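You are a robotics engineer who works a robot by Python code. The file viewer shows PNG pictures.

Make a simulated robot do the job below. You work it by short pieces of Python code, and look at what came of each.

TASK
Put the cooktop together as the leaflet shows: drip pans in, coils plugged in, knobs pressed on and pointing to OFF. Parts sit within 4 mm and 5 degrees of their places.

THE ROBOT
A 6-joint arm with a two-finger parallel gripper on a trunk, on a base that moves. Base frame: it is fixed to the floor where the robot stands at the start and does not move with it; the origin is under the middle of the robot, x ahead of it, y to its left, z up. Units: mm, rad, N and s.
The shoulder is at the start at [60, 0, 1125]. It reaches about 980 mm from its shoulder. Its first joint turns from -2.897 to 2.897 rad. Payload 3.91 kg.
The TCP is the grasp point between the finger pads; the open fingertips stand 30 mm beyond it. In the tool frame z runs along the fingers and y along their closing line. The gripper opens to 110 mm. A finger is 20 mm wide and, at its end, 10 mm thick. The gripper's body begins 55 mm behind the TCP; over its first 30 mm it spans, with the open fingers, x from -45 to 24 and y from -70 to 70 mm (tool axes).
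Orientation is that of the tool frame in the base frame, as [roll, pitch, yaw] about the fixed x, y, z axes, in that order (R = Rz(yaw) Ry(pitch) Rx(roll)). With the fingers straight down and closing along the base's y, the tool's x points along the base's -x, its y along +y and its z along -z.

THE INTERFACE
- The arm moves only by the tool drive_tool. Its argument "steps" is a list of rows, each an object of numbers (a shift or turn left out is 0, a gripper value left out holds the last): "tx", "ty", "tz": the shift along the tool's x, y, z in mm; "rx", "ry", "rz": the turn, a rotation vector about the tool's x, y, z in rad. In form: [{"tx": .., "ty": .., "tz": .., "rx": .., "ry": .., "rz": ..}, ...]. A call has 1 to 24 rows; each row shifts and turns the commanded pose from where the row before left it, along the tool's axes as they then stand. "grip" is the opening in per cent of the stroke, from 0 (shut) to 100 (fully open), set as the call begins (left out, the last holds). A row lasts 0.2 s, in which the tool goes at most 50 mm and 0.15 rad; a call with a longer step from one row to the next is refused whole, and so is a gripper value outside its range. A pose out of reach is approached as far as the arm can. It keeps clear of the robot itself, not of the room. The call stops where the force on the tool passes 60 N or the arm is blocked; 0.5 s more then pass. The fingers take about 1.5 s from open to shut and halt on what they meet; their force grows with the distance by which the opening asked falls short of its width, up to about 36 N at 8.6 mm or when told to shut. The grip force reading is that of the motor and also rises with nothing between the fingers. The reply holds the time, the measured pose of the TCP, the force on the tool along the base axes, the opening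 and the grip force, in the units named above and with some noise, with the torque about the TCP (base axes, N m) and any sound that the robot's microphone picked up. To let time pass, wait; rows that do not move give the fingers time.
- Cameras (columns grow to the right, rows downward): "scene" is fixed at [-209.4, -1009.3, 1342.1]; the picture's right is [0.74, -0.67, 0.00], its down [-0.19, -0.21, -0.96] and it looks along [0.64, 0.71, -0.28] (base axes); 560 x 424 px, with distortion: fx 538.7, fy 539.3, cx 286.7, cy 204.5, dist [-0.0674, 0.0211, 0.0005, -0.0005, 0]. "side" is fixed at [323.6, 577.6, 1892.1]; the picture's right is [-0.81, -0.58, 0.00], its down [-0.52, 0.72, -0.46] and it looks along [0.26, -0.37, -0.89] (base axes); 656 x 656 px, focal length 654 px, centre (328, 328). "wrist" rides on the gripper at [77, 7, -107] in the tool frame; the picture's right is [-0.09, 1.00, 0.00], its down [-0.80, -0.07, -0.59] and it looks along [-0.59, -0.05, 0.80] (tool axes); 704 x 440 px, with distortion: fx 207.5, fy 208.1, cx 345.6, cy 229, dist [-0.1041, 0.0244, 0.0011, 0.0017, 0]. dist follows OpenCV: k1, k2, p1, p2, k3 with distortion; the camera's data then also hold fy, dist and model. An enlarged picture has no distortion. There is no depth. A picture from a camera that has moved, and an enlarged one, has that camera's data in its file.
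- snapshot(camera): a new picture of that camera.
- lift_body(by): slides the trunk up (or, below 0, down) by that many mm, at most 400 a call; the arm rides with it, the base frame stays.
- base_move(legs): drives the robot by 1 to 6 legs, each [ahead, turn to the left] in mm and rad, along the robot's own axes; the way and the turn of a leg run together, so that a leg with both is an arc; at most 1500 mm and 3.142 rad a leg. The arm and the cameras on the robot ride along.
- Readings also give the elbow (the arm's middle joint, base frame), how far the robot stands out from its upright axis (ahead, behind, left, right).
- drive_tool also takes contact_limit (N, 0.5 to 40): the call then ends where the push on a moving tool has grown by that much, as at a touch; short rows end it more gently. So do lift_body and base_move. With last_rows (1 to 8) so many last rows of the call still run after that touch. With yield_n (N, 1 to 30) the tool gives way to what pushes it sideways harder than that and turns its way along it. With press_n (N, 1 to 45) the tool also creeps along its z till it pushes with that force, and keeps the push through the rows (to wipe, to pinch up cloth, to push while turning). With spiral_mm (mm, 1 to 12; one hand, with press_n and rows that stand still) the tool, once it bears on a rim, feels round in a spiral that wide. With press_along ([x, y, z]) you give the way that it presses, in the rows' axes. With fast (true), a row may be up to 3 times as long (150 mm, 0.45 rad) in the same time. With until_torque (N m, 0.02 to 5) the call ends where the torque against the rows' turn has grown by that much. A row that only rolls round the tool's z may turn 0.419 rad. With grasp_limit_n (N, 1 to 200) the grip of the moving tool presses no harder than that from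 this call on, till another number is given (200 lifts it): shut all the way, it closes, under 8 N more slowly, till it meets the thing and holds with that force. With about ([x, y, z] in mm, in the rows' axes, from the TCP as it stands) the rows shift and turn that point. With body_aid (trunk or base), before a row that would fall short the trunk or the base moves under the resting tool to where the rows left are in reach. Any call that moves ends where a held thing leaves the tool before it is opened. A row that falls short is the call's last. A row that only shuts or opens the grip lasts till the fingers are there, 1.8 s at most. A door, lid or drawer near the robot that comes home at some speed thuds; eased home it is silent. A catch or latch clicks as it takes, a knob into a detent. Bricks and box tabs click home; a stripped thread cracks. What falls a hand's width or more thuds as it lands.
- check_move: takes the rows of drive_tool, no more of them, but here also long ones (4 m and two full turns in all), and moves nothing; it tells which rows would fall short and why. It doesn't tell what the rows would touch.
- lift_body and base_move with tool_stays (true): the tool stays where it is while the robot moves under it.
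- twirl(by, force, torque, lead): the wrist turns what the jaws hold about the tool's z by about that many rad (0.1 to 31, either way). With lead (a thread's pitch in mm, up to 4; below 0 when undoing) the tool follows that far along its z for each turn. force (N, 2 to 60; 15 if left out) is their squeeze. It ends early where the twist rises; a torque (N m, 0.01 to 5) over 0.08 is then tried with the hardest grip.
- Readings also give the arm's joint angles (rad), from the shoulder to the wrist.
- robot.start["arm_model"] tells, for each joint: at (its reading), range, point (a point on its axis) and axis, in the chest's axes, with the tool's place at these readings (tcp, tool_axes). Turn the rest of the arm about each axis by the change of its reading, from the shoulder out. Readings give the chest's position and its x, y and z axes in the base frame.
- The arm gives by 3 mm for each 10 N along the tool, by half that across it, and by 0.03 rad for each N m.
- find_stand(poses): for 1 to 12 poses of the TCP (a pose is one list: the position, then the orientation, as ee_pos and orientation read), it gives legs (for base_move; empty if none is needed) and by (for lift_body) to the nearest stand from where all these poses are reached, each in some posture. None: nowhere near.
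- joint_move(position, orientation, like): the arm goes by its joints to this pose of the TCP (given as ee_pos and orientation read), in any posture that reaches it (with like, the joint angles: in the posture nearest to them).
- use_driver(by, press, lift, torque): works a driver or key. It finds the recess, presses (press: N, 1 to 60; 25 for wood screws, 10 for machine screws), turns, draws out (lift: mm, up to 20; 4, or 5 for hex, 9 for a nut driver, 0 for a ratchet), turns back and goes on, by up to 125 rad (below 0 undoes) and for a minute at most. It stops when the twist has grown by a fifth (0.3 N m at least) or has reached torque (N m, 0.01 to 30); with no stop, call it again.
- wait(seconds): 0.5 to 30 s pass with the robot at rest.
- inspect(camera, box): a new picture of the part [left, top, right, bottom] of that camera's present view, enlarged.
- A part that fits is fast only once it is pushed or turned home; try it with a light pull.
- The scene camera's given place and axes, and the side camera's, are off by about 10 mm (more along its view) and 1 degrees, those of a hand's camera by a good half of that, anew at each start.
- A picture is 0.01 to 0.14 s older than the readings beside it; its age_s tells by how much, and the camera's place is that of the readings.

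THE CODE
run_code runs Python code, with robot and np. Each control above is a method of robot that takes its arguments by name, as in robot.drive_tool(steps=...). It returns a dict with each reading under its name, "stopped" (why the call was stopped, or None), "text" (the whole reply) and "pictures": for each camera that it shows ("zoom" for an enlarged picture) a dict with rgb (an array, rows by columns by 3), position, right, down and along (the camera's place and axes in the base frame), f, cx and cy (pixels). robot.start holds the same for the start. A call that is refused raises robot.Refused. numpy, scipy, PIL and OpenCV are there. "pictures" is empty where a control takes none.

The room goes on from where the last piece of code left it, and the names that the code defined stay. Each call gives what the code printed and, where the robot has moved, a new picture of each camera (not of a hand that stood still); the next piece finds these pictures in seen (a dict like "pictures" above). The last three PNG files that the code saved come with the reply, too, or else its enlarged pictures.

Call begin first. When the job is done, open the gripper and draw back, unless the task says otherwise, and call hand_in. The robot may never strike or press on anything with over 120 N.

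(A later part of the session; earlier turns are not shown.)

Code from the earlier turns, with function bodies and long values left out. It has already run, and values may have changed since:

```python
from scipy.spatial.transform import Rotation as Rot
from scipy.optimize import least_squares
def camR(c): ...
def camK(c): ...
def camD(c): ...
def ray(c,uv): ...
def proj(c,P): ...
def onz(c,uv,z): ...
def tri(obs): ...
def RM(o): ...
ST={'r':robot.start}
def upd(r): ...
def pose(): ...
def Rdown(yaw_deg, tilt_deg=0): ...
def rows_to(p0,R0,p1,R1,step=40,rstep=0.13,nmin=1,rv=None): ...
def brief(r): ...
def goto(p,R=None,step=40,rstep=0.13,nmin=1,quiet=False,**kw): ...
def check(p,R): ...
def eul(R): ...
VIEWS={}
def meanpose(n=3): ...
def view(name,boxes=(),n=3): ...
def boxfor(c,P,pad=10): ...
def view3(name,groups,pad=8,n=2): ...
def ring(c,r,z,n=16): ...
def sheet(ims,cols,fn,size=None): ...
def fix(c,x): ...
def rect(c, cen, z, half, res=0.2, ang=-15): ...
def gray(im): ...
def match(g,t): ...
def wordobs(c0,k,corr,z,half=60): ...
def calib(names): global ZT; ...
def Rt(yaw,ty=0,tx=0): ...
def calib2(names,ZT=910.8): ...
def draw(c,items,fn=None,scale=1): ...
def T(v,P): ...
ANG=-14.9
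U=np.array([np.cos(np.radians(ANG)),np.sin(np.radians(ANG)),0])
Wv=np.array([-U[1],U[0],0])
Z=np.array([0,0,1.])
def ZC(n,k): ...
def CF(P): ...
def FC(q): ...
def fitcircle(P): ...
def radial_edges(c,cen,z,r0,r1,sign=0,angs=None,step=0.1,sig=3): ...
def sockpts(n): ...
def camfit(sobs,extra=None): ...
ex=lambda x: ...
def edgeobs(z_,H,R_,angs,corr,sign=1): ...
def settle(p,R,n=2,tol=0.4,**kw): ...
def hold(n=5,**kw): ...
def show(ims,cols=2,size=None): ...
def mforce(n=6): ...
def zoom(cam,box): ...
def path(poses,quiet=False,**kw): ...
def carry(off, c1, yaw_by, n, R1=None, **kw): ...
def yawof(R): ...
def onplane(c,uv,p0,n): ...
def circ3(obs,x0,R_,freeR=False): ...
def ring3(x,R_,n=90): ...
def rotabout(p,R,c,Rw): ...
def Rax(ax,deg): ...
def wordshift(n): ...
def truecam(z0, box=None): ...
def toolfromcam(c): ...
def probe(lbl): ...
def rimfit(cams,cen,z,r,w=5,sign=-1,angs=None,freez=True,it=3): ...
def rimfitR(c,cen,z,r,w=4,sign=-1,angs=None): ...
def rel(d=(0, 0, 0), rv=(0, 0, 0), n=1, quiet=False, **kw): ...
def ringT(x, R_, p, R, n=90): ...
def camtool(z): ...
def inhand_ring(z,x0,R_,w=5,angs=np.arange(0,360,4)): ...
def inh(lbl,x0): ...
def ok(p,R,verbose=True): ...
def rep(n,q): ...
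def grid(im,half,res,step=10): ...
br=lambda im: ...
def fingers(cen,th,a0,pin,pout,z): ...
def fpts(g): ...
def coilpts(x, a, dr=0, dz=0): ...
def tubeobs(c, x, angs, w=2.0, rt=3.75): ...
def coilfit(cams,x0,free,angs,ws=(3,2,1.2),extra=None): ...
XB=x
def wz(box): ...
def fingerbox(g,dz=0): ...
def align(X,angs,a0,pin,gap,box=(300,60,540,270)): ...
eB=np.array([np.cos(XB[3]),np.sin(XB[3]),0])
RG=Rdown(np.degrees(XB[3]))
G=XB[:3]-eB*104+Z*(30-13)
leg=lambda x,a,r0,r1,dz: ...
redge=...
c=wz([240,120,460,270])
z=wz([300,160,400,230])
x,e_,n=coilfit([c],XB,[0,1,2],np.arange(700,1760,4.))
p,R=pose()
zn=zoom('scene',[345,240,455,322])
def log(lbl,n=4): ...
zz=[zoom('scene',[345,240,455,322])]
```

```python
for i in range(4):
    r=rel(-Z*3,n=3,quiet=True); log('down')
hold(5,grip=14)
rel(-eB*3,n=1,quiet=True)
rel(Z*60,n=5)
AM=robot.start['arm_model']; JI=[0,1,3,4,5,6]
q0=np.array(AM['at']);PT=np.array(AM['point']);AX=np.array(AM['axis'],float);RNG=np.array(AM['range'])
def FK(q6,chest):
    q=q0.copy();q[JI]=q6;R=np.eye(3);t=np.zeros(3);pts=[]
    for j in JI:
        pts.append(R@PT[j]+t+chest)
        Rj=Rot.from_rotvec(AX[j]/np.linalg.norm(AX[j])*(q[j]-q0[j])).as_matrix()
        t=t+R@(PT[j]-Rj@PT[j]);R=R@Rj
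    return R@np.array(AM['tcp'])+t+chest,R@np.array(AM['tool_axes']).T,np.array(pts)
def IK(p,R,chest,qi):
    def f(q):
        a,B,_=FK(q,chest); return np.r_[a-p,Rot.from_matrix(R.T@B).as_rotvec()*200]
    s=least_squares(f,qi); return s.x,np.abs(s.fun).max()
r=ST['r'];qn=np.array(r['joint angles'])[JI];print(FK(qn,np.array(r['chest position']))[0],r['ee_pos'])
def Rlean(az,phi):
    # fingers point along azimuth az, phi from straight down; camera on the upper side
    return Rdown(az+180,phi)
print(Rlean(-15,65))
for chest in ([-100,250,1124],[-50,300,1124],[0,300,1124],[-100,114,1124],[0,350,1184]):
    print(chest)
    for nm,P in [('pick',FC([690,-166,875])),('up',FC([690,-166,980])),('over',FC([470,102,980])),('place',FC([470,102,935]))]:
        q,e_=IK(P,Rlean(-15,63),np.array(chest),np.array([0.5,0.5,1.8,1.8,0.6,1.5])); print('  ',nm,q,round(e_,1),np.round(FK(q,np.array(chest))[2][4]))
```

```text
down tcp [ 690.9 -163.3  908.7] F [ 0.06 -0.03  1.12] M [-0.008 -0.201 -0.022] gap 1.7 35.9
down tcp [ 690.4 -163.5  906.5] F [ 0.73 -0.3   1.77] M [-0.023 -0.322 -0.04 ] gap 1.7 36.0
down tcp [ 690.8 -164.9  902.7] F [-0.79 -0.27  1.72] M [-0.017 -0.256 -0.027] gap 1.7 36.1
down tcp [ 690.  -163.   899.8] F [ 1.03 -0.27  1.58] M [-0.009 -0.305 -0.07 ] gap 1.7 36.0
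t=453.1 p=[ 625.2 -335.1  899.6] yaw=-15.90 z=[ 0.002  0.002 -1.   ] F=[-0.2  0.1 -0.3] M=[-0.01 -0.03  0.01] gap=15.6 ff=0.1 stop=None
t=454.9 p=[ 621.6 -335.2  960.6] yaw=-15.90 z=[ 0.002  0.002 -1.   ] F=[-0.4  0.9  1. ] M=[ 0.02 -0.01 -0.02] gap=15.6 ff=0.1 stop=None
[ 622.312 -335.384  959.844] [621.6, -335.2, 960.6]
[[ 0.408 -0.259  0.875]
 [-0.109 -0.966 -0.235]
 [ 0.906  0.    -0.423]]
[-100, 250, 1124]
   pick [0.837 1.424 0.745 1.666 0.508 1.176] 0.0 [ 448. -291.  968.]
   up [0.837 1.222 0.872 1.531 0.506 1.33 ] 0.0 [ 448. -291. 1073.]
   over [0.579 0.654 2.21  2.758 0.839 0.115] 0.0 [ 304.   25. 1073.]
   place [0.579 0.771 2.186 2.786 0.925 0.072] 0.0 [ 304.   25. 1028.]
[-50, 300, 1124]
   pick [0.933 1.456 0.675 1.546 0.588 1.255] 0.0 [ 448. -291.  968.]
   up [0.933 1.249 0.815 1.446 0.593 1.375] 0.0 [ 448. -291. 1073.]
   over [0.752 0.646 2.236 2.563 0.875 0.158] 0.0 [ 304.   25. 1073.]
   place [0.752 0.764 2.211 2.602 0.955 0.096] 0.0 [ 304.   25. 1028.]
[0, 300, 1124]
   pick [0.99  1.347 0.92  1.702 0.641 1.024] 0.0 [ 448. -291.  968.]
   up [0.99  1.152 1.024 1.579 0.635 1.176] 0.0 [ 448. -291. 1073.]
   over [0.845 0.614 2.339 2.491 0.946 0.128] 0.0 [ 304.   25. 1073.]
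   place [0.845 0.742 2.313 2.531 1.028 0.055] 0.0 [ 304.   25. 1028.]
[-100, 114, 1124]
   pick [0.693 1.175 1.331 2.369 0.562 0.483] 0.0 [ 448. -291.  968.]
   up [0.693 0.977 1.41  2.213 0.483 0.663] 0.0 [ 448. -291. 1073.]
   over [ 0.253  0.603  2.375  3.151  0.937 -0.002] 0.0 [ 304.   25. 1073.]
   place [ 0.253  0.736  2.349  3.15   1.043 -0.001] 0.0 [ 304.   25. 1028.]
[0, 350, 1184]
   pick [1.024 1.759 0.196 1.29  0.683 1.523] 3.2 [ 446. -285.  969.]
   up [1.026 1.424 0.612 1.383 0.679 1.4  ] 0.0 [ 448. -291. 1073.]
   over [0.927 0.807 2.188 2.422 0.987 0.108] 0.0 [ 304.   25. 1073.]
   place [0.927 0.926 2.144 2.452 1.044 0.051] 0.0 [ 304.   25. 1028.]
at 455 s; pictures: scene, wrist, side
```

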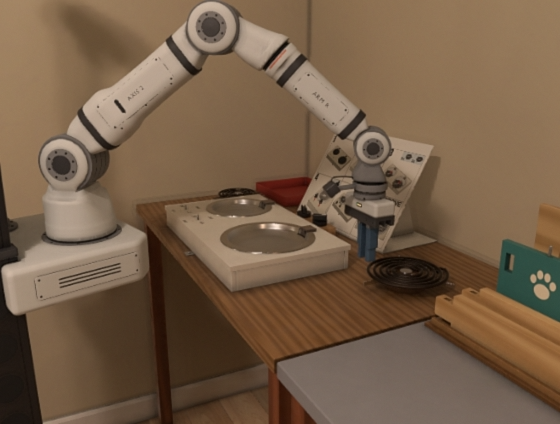

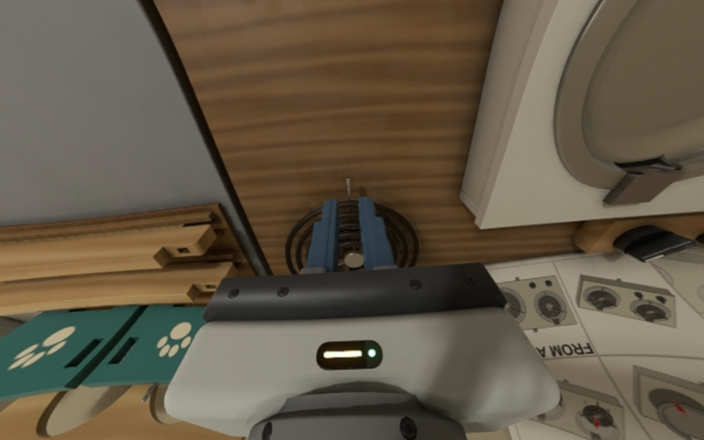

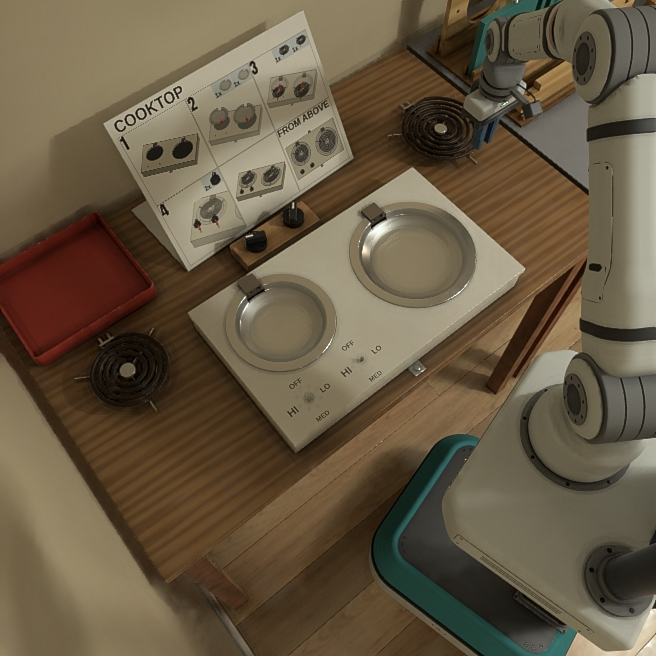

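```python
goto((600,-200,1060),Rdown(-15),quiet=True,grip=100)
goto((700,330,1040),Rdown(-15),quiet=True)
CS=np.array([856,410,884.])
for i,(d,h,yaw) in enumerate([((10,0),105,-15),((-20,0),70,-15),((-20,-10),90,-60),((-20,-10),90,40)]):
    p=CS+U*d[0]+Wv*d[1]+Z*h; R=Rdown(yaw)
    if not ok(p,R): continue
    goto(p,R)
    view3('cS%d'%i,[ring(CS,98,880),ring(CS+U*80,25,872)])
show([VIEWS['cS%d'%i]['zooms'][0]['rgb'] for i in range(4)],2)
show([VIEWS['cS%d'%i]['zooms'][1]['rgb'] for i in range(4)],2)
```

```text
t=461.0 p=[863.  405.  991.3] yaw=-15.39 z=[ 0.001  0.006 -1.   ] F=[ 0.3 -0.1 -0.4] M=[ 0.05 -0.01  0.05] gap=110.1 ff=0.1 stop=None
t=462.9 p=[837.4 415.8 953.5] yaw=-14.82 z=[-0.003 -0.001 -1.   ] F=[ 0.3 -0.1  0.4] M=[ 0.   -0.01  0.02] gap=110.1 ff=0.1 stop=None
t=465.6 p=[833.9 405.9 975.3] yaw=-60.08 z=[-0.002 -0.004 -1.   ] F=[ 0.1  0.1 -0.4] M=[ 0.04 -0.02 -0.02] gap=110.1 ff=0.1 stop=None
t=469.8 p=[834.  406.4 971.9] yaw=40.03 z=[ 0.003  0.002 -1.   ] F=[ 0.  -0.3  0.4] M=[ 0.   -0.01 -0.03] gap=110.1 ff=0.1 stop=None
at 471 s; pictures: scene, wrist, side, v045.png, v046.png
```

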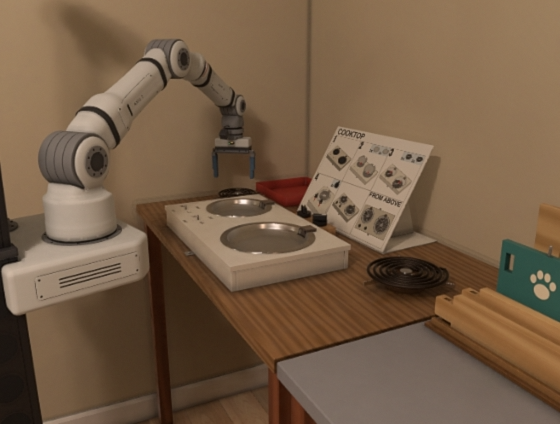

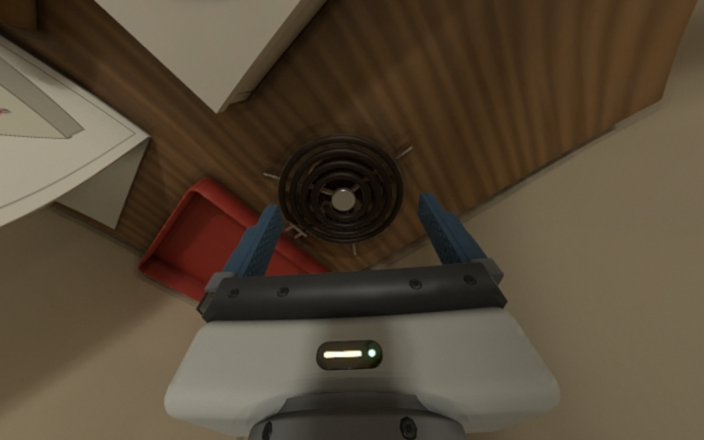

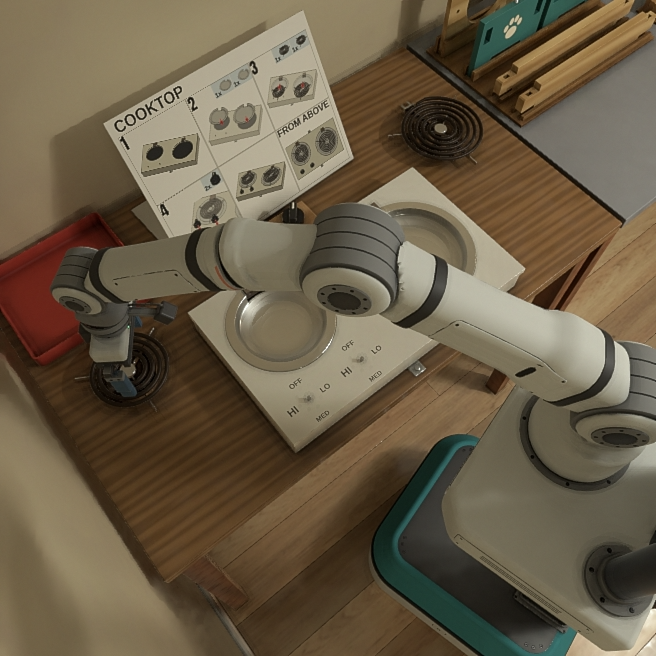

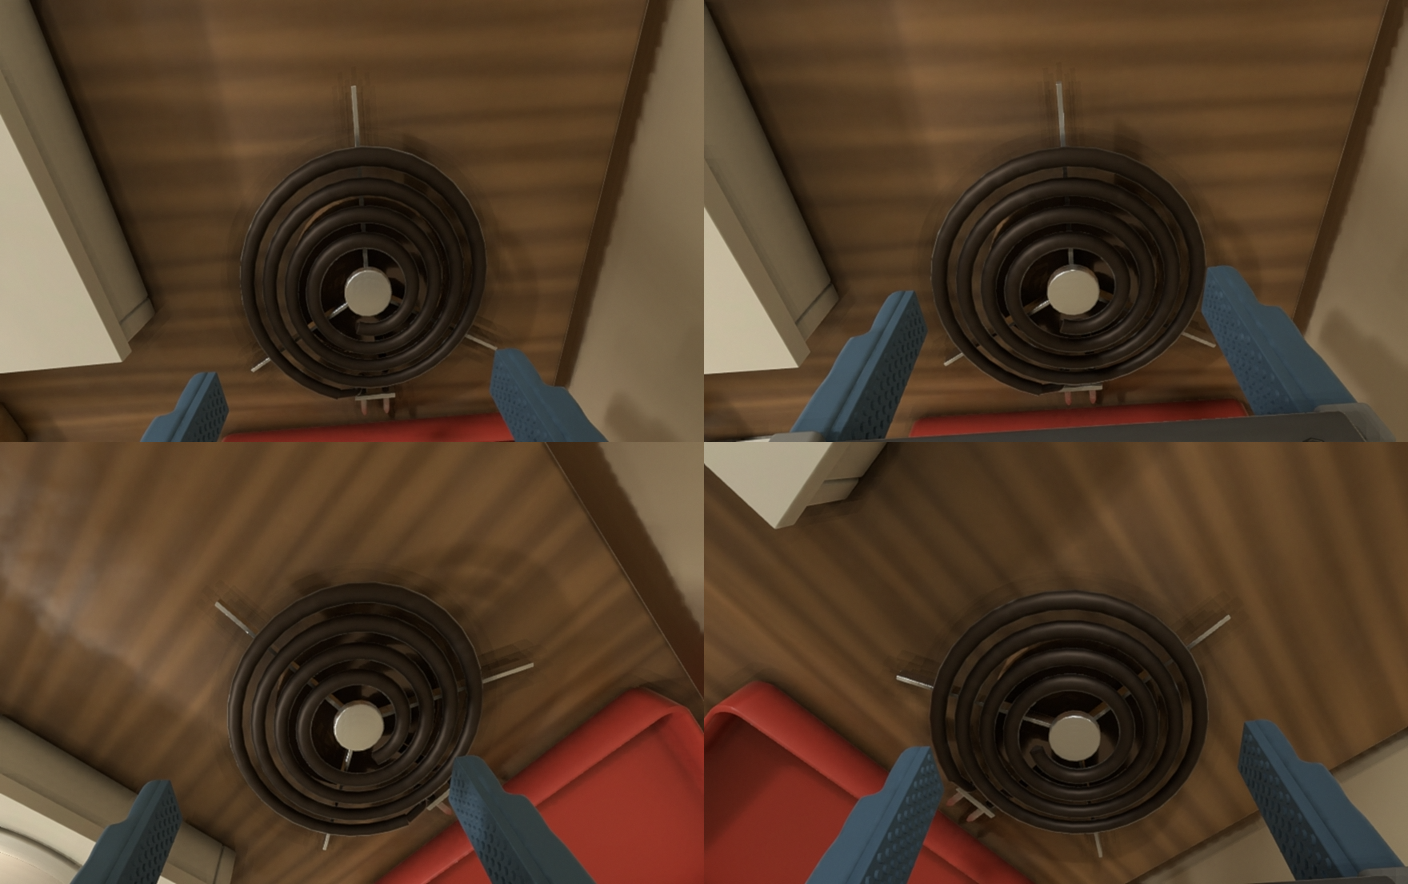

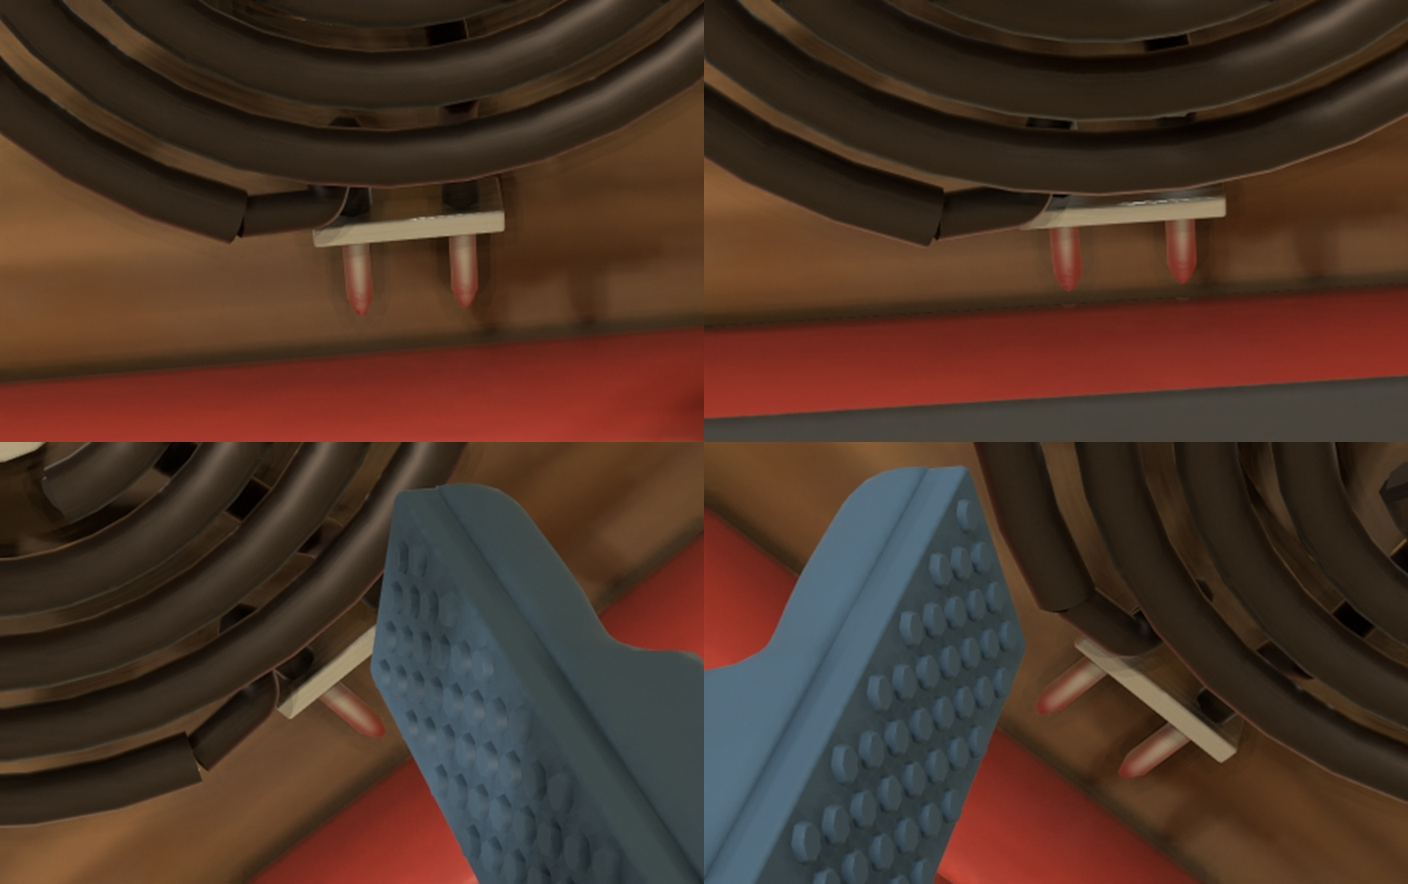

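```python
ds0=[ZC('cS%d'%i,0) for i in range(4)];ds1=[ZC('cS%d'%i,1) for i in range(4)]
q=tri(list(zip(ds0,[(369,293),(1073-704,292),(359,728-442),(1075-704,739-442)])));M=q[0];print(q,CF(M))
rep('front',tri(list(zip(ds0,[(353.5,86),(1059-704,84),(217,603-442),(1229-704,617-442)]))))
rep('right',tri(list(zip(ds0,[(252,370),(945-704,365),(324,850-442),(897-704,678-442)]))))
rep('left',tri([(ds0[1],(1215-704,345)),(ds0[2],(533,665-442)),(ds0[3],(1101-704,857-442))]))
rep('pinR',tri(list(zip(ds1,[(361,316),(1069-704,291),(383,736-442),(1038-704,712-442)]))))
rep('pinL',tri([(ds1[0],(466,309)),(ds1[1],(1184-704,285)),(ds1[3],(1120-704,776-442))]))
rep('plateR',tri(list(zip(ds1,[(314,247),(1021-704,229),(289,719-442),(1075-704,650-442)]))))
rep('plateL',tri([(ds1[0],(504,231)),(ds1[1],(1225-704,217)),(ds1[3],(1224-704,763-442))]))
XS=np.r_[M-Z*1.5,np.radians(ANG),0,0,21.7,11.8]
angsS=np.arange(400,1400,5.)
for i in range(4):
    x,e_,n=coilfit([ds0[i]],XS,[0,1,6,7],angsS);print(i,x,e_,n)
x,e_,n=coilfit(ds0,x,[0,1,2,6,7],angsS);print(x,e_,n);XS=x
show([draw(ds0[i],[(coilpts(XS,np.arange(0,1420,10.)),'red','l')]) for i in (0,3)],2)
```

```text
(array([857.304, 416.22 , 884.134]), [0.6, 0.1, 0.6, 1.1]) [721.454 622.666 884.134]
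front [-88.301  -0.087  -5.994] [0.3, 0.3, 0.5, 1.0]
right [ 43.863 -76.579  -4.473] [0.1, 0.5, 0.6, 1.0]
left [43.71  76.352 -4.962] [0.3, 1.0, 0.8]
pinR [ 94.662  -8.12  -16.764] [0.6, 0.3, 0.5, 1.3]
pinL [ 95.032   7.936 -17.179] [0.8, 0.6, 1.3]
plateR [ 77.902 -13.788 -11.875] [0.7, 0.4, 0.3, 0.8]
plateL [ 77.339  13.61  -11.566] [0.9, 0.4, 1.3]
0 [857.855 415.773 882.634  -0.26    0.      0.     21.965  11.817] 0.10723135454822022 139
1 [857.495 416.069 882.634  -0.26    0.      0.     21.84   11.819] 0.10333399019763145 155
2 [857.564 415.906 882.634  -0.26    0.      0.     21.748  11.88 ] 0.14752028824624847 144
3 [856.116 415.728 882.634  -0.26    0.      0.     21.839  11.804] 0.09746091521935807 143
[857.818 415.826 882.081  -0.26    0.      0.     21.814  11.892] 0.17694081214516091 541
at 471 s; pictures: v047.png
```

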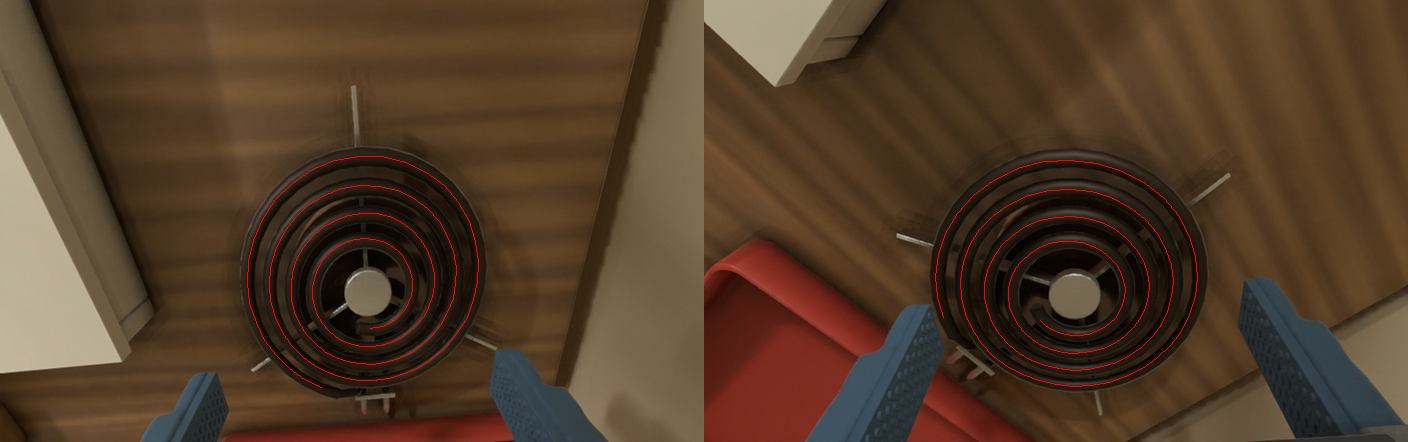

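```python
XS[:3]=[857.6,415.9,882.4];XS[6:]=[21.8,11.86]
eS=U.copy()
RG=Rdown(ANG)
G=XS[:3]-eS*83.5+Z*(30-11.5)
goto(G+Z*70,RG,grip=14,nmin=4)
goto(G+Z*22,RG,step=15)
c=wz([240,120,460,270]); z=wz([300,160,400,230])
x,e_,n=coilfit([c],XS,[0,1,2],np.arange(400,1400,3.));print(x,e_,n)
p,R=pose(); print(R.T@(x[:3]-p))
d=x[:3]-eS*83.3+Z*18.5-p; print(d)
rel([d[0],d[1],-2],n=2)
r=rel([0,0,d[2]+2],n=16,contact_limit=2.5)
c=wz([240,120,460,270]); z=wz([300,160,400,230])
x,e_,n=coilfit([c],x,[0,1,2],np.arange(400,1400,3.));p,R=pose(); print(R.T@(x[:3]-p),e_,n)
show([draw(c,[(coilpts(x,np.arange(0,1420,10.)),'red','l')]),draw(z,[(leg(x,180,88,88,-3.4),'yellow','p'),(leg(x,180,88,88,-11.5),'yellow','p')])],2)
```

```text
t=472.7 p=[777.3 439.1 970.5] yaw=-14.93 z=[-0.001 -0.    -1.   ] F=[ 0.4  0.  -0.1] M=[ 0.   -0.01 -0.02] gap=15.4 ff=0.0 stop=None
t=474.1 p=[777.6 436.6 922.8] yaw=-14.82 z=[ 0.  0. -1.] F=[-0.4 -0.7  0.5] M=[-0.03  0.02  0.01] gap=15.4 ff=0.1 stop=None
[857.257 415.554 883.114  -0.26    0.      0.     21.8    11.86 ] 0.06702088714384008 58
[-82.39    0.007  39.686]
[ -0.842   0.373 -21.186]
t=474.8 p=[775.1 437.9 919.3] yaw=-14.82 z=[ 0.  0. -1.] F=[0.  0.3 0.9] M=[ 0.02  0.   -0.03] gap=15.4 ff=0.0 stop=None
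t=478.3 p=[776.7 437.6 902.2] yaw=-14.82 z=[-0.002  0.001 -1.   ] F=[-0.2  0.6  0.1] M=[-0.02  0.05 -0.03] gap=15.4 ff=0.1 stop=None
[-83.655  -0.451  19.975] 0.10697757822104538 37
at 478 s; pictures: scene, wrist, side, v048.png
```

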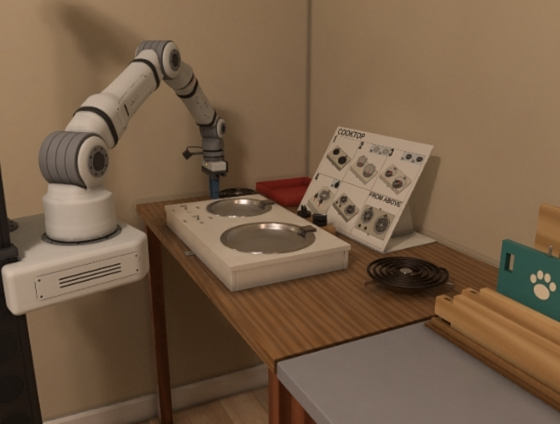

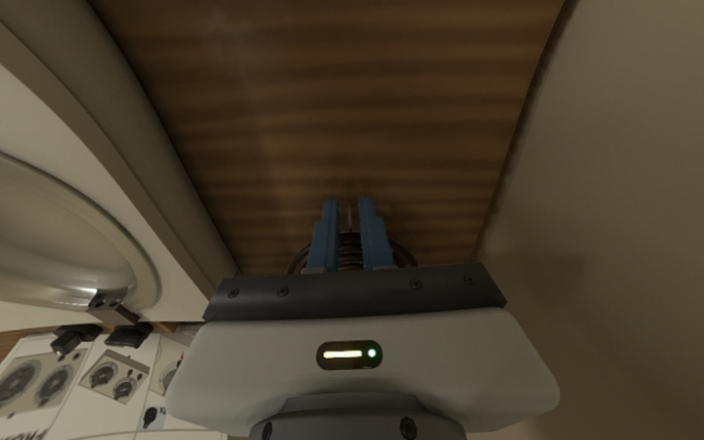

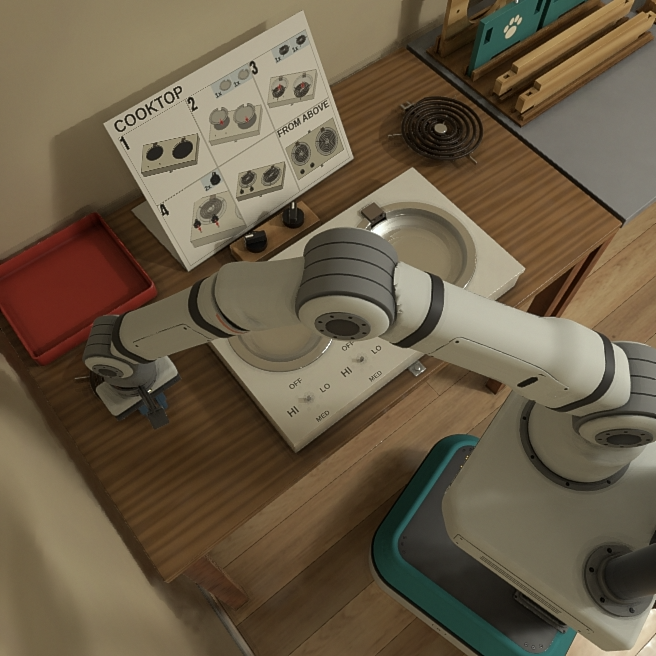

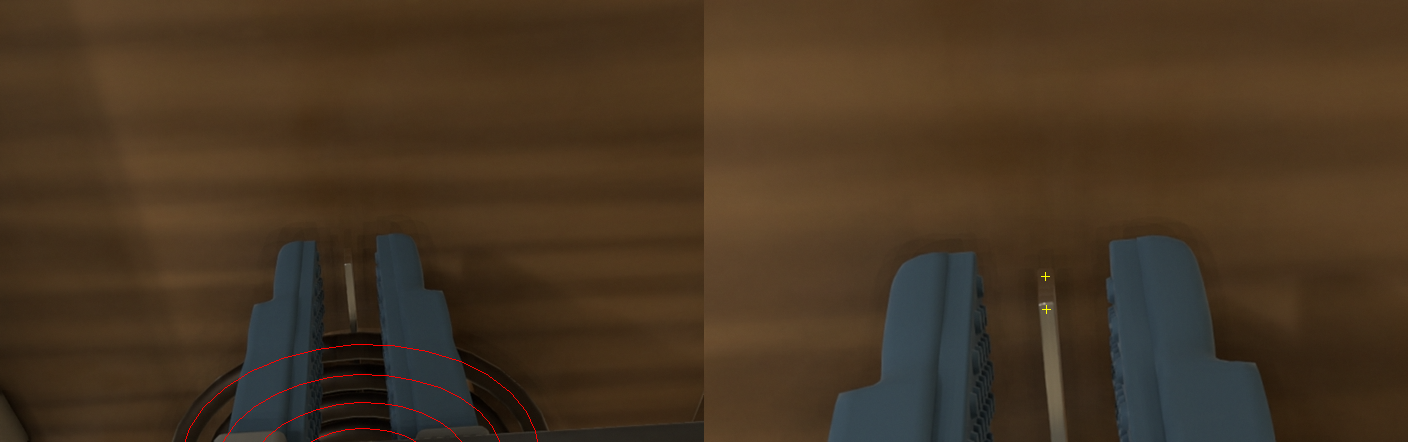

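```python
rel(-Z*2+eS*0.8,n=3,contact_limit=2.5)
hold(7,grip=0)
log('closed',2)
def coil_in_hand(X,angs,tilt=False):
    c=wz([240,120,460,270]); p,R=pose()
    x,e_,n=coilfit([c],X,[0,1,2]+([4,5] if tilt else []),angs); print('in hand',R.T@(x[:3]-p),np.degrees(x[4:6]),round(e_,2),n); return x,c
zz=[wz([240,120,460,270])]
for i in range(4):
    r=rel(Z*3,n=3,quiet=True); log('up',3)
zz.append(wz([240,120,460,270]))
log('wait',8)
zz.append(wz([240,120,460,270]))
zn=zoom('scene',[195,160,275,220])
show([z['rgb'] for z in zz+[zn]],2)
```

```text
t=479.2 p=[777.  437.8 901.5] yaw=-14.82 z=[-0.002  0.001 -1.   ] F=[ 0.3  0.1 -0.6] M=[ 0.    0.   -0.03] gap=15.4 ff=0.0 stop=None
t=481.2 p=[776.6 437.7 901.4] yaw=-14.93 z=[ 0.  0. -1.] F=[-0.9 -0.7  0.9] M=[-0.02 -0.01 -0.02] gap=1.3 ff=36.2 stop=None
closed tcp [637.9 622.7 901.4] F [-0.22 -0.31  1.08] M [ 0.008 -0.029 -0.03 ] gap 1.3 36.2
up tcp [638.9 622.6 901.6] F [-0.2   0.05 -2.3 ] M [-0.004  0.196 -0.013] gap 1.3 36.0
up tcp [638.4 623.4 904.7] F [ 0.14 -0.12 -2.31] M [ 0.004  0.18  -0.01 ] gap 1.3 35.8
up tcp [639.5 621.8 908.9] F [-0.08 -0.04 -2.24] M [-0.007  0.181 -0.01 ] gap 1.3 35.9
up tcp [639.7 623.2 911.6] F [ 0.01  0.09 -2.25] M [-0.007  0.181  0.02 ] gap 1.3 35.8
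wait tcp [639.7 623.2 911.6] F [ 0.08  0.06 -2.22] M [0.008 0.188 0.008] gap 1.3 35.9
at 496 s; pictures: scene, wrist, side, v049.png
```

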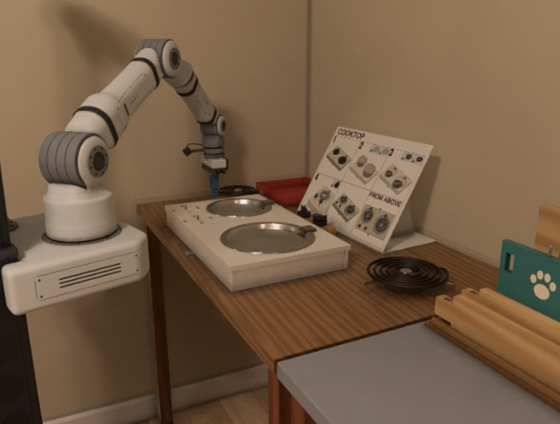

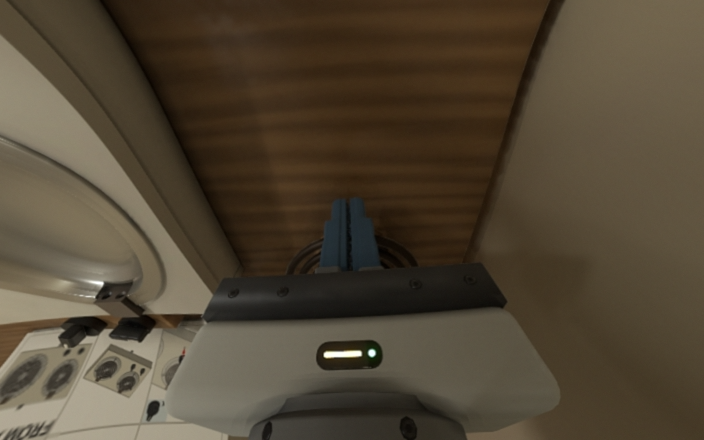

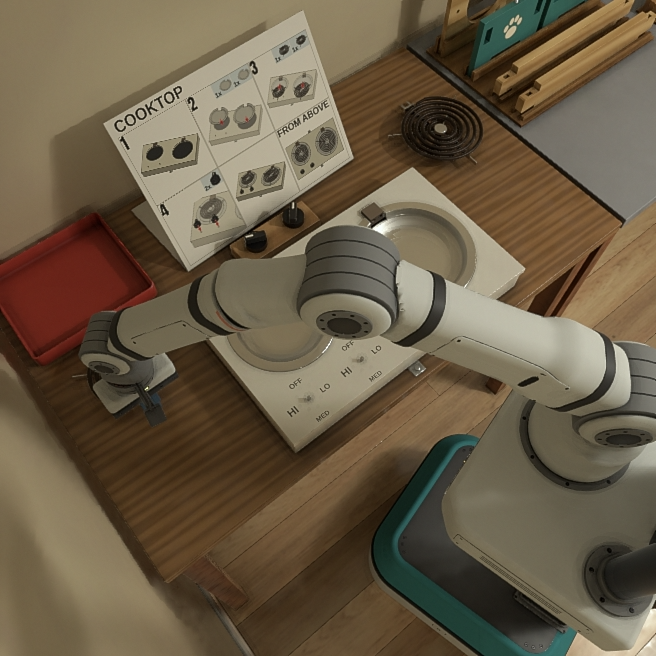

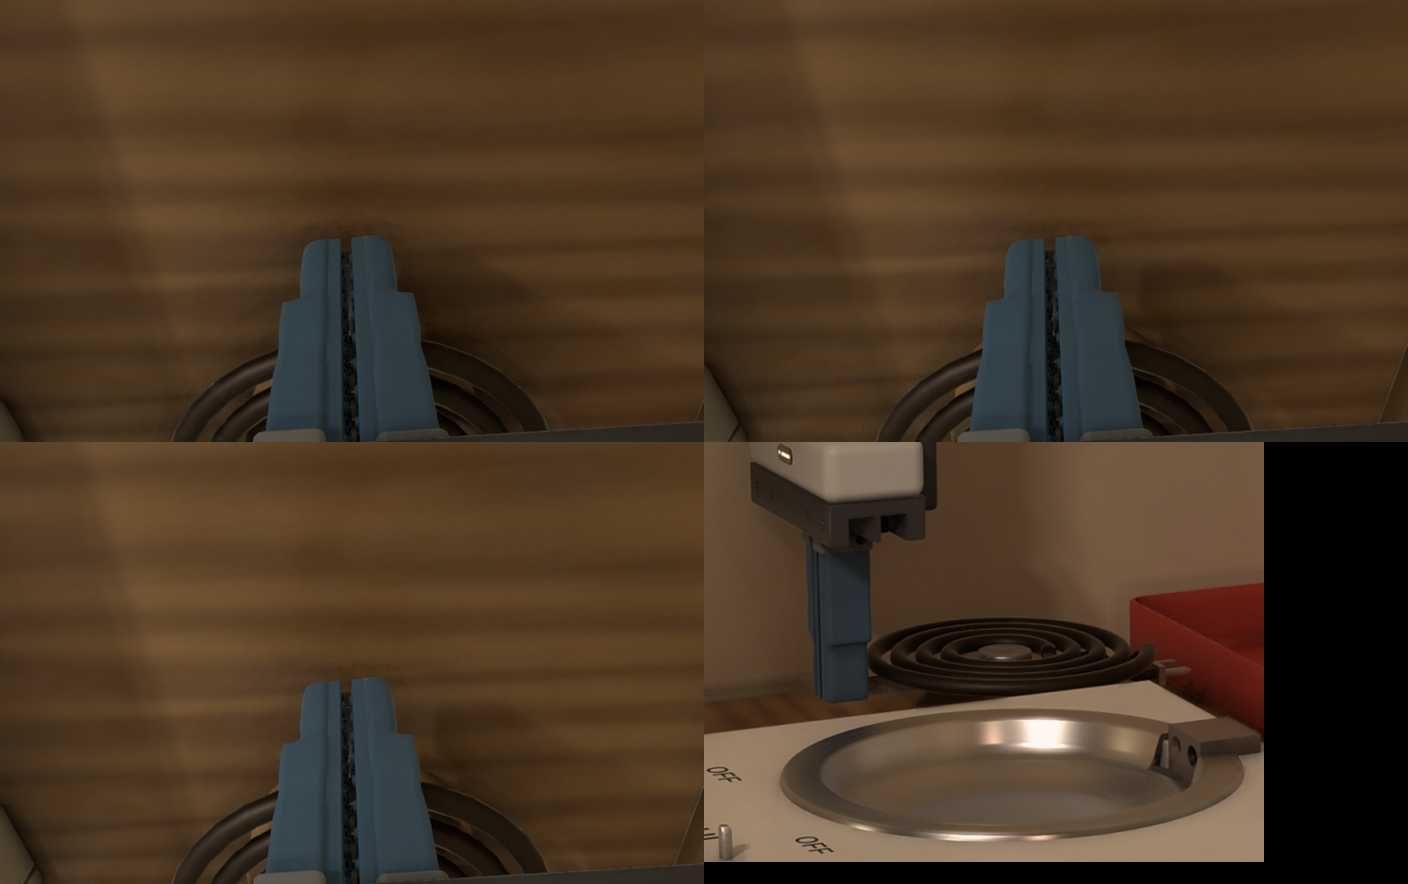

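```python
p,R=pose()
carry(np.zeros(3),p+Z*58-U*8,0,14)
p,R=pose()
tg=FC([621.4-22-83,372.5,p[2]])
carry(np.zeros(3),tg,ANG-yawof(R),24)
rel(-Z*18,n=8,contact_limit=2.5)
log('hover',2)
zs=zoom('side',[205,250,355,400]); zn=zoom('scene',[195,160,285,228]); zs2=zoom('side',[220,260,290,330]);zn2=zoom('scene',[245,185,285,215])
show([z['rgb'] for z in (zs,zs2,zn,zn2)],2)
```

```text
t=498.9 p=[768.7 440.5 969.6] yaw=-14.76 z=[-0.007  0.    -1.   ] F=[-0.9  0.7 -2.1] M=[0.05 0.2  0.02] gap=1.3 ff=36.2 stop=None
t=504.1 p=[594.7 226.6 967.5] yaw=-15.33 z=[-0.002 -0.    -1.   ] F=[ 0.2 -0.4 -1.9] M=[ 0.07  0.17 -0.03] gap=1.3 ff=35.9 stop=None
t=506.0 p=[594.7 227.3 949.7] yaw=-15.33 z=[-0.003 -0.002 -1.   ] F=[-0.9  0.5 -2.6] M=[0.02 0.18 0.  ] gap=1.3 ff=35.7 stop=None
hover tcp [516.2 372.5 950.1] F [-0.08 -0.17 -2.22] M [ 0.009  0.178 -0.015] gap 1.3 35.6
at 507 s; pictures: scene, wrist, side, v050.png
```

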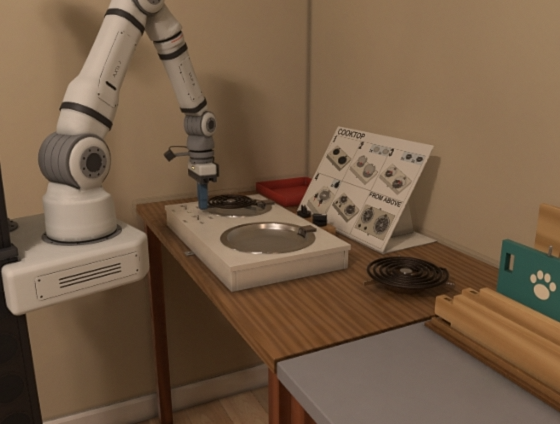

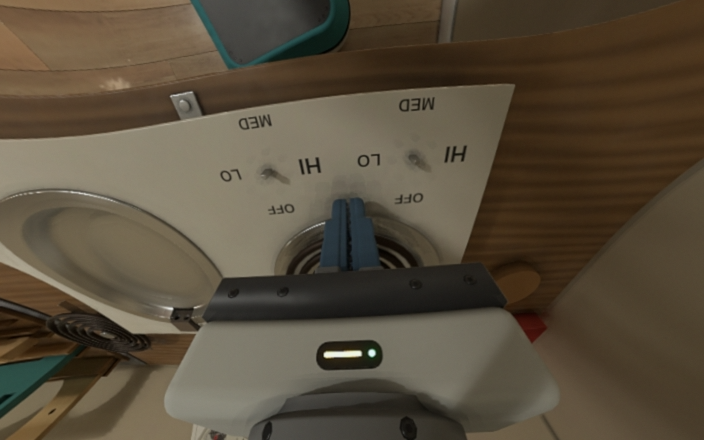

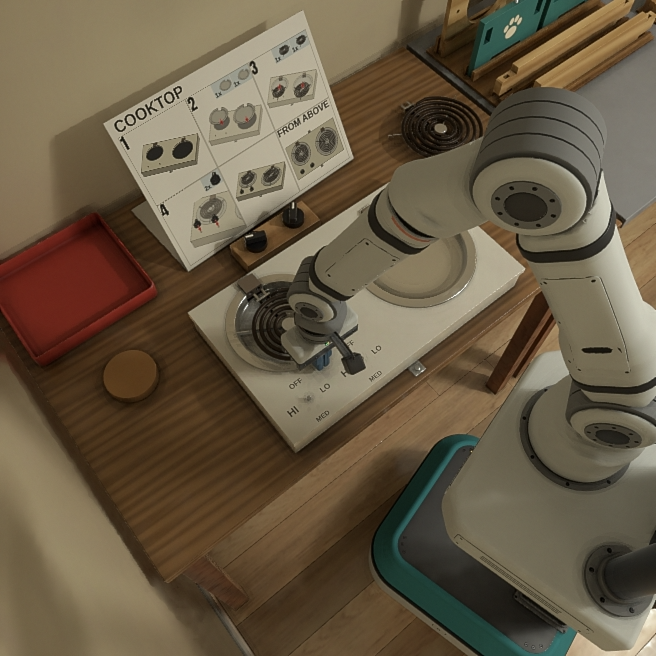

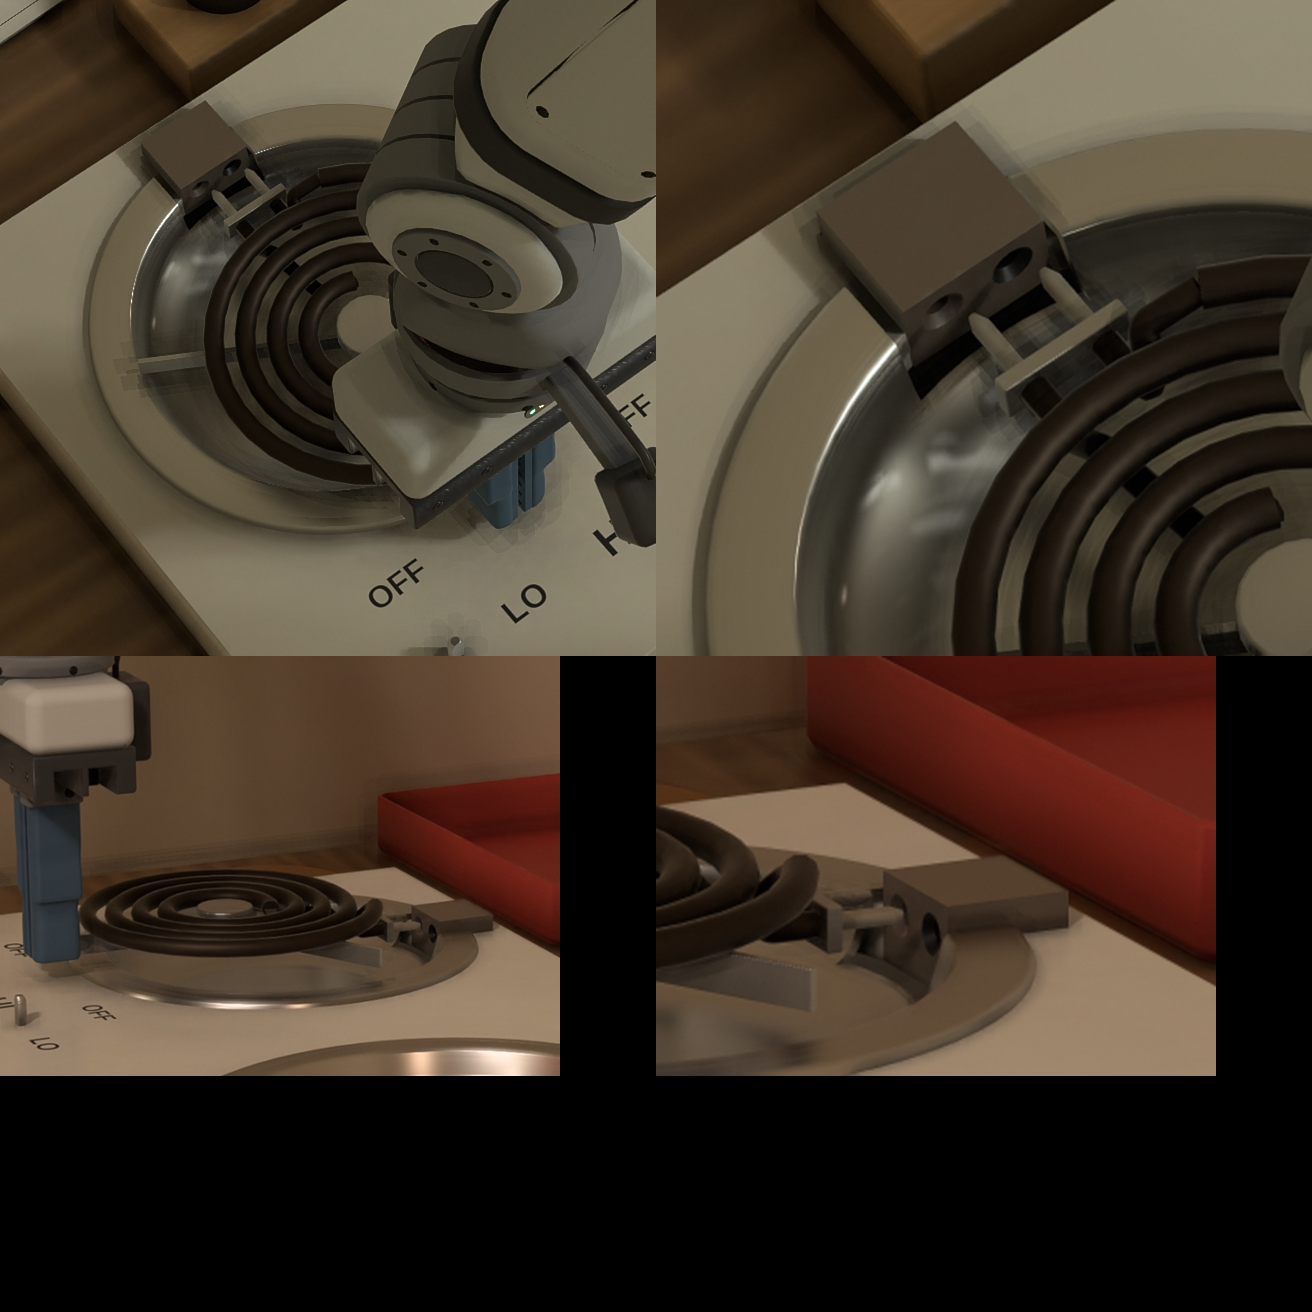

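```python
a=tri([(zs2,(1043-656,268)),(zn2,(906-656,914-656))]);b=tri([(zs2,(1013-656,265)),(zn2,(931.5-656,931-656))])
print('pinR',CF(a[0]),a[1],'holeR',CF(b[0]),b[1],CF(a[0]-b[0]))
print('left leg',CF(onz(zs,(138,361),927)),'right leg',CF(onz(zn,(381,949-656),927)))
c=tri([(zs2,(1122-656,299)),(zn2,(829-656,909-656))]);print('plate',CF(c[0]),c[1])
```

```text
pinR [693.667 361.78  916.358] [0.1, 0.1] holeR [700.553 364.334 911.157] [0.0, 0.0] [-6.887 -2.554  5.201]
left leg [[645.523 447.024 927.   ]] right leg [[643.955 297.84  927.   ]]
plate [674.937 356.221 921.79 ] [1.4, 1.4]
at 507 s; pictures: none, as the robot has not moved
```

```python
rel(Wv*0.7-Z*3,Z*np.radians(0.6),n=3)
rel(U*4-Z*2.4,n=4,contact_limit=3)
log('near',2)
zs2=zoom('side',[220,260,290,330]);zn2=zoom('scene',[245,185,285,215])
show([z['rgb'] for z in (zs2,zn2)],2)
```

```text
t=507.9 p=[594.  226.9 948.5] yaw=-14.88 z=[-0.003  0.007 -1.   ] F=[-0.7  0.5 -2.7] M=[0.03 0.18 0.03] gap=1.3 ff=35.9 stop=None
t=508.9 p=[598.3 225.7 944.8] yaw=-14.82 z=[-0.003  0.001 -1.   ] F=[ 0.  -0.2 -2.5] M=[ 0.04  0.18 -0.04] gap=1.3 ff=35.9 stop=None
near tcp [520.  372.1 944.8] F [-0.03  0.11 -2.11] M [-0.003  0.206  0.005] gap 1.3 36.2
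at 510 s; pictures: scene, wrist, side, v051.png
```

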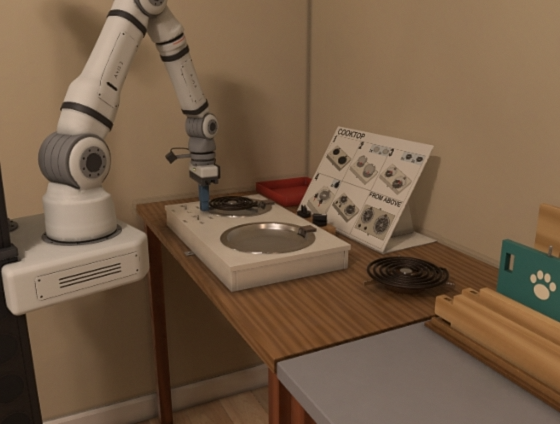

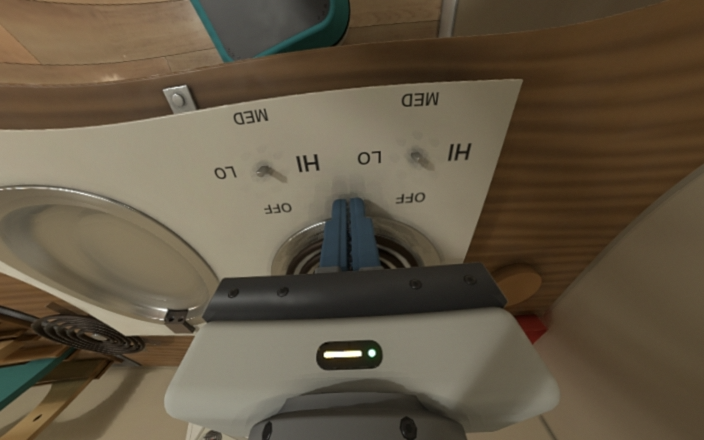

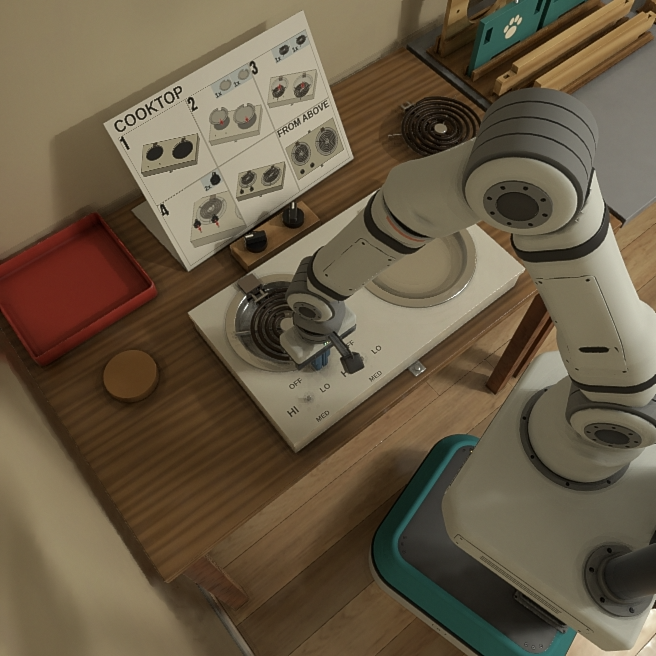

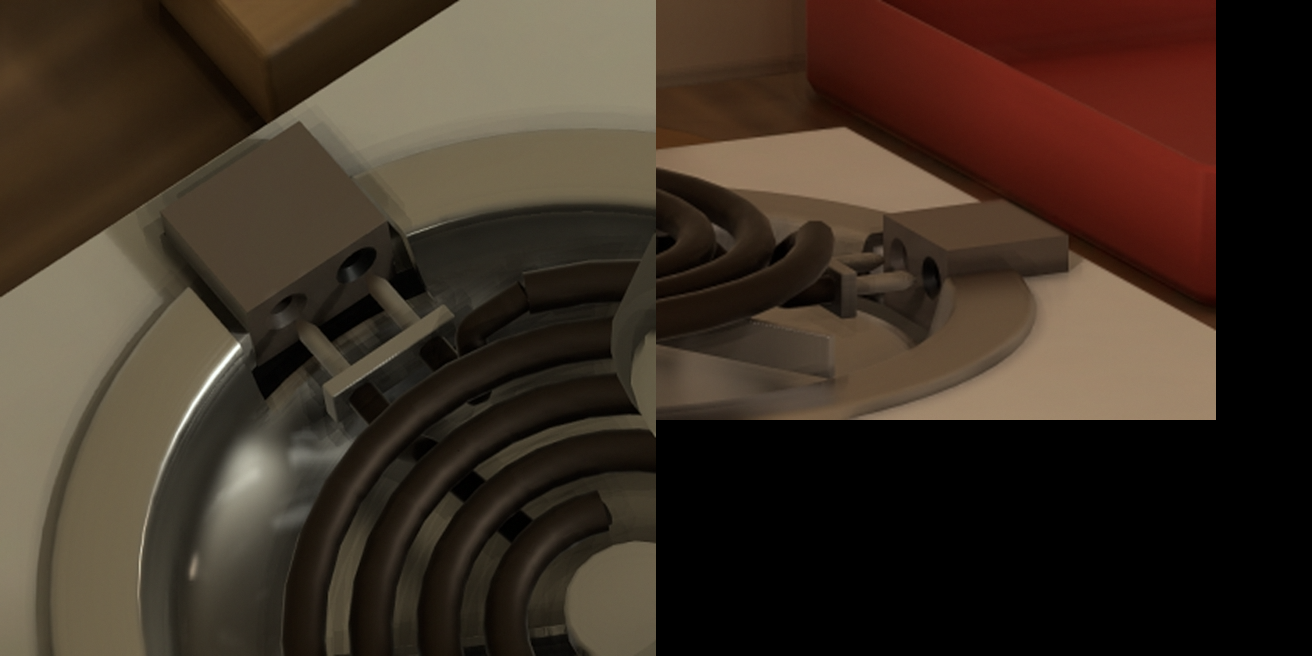

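```python
for i,dz in enumerate((0,-0.8,-0.6)):
    r=rel(U*5+Z*dz,n=5,contact_limit=8); log('in',2)
    if r['stopped']: break
zs2=zoom('side',[220,260,290,330]);zn2=zoom('scene',[245,185,285,215])
show([z['rgb'] for z in (zs2,zn2)],2)
```

```text
t=511.3 p=[602.4 225.1 945.5] yaw=-14.82 z=[-0.003  0.001 -1.   ] F=[ 0.1  0.1 -2. ] M=[0.06 0.18 0.01] gap=1.3 ff=35.9 stop=None
in tcp [524.1 372.5 945.6] F [-0.25  0.11 -2.03] M [0.004 0.198 0.01 ] gap 1.3 36.0
t=513.8 p=[608.8 222.9 943.3] yaw=-14.93 z=[-0.003  0.001 -1.   ] F=[-0.5  0.  -2.7] M=[ 0.05  0.12 -0.05] gap=1.3 ff=35.6 stop=None
in tcp [530.9 371.9 943.3] F [ 0.08 -0.32 -2.08] M [-0.014  0.131 -0.08 ] gap 1.3 36.4
t=516.0 p=[612.1 222.6 944.2] yaw=-14.47 z=[-0.     0.003 -1.   ] F=[-0.8  0.2 -0.5] M=[-0.03 -0.03 -0.1 ] gap=1.3 ff=36.3 stop=None
in tcp [534.4 372.6 944. ] F [-0.64 -0.4  -0.18] M [-0.031 -0.06  -0.07 ] gap 1.3 36.3
at 517 s; pictures: scene, wrist, side, v052.png
```

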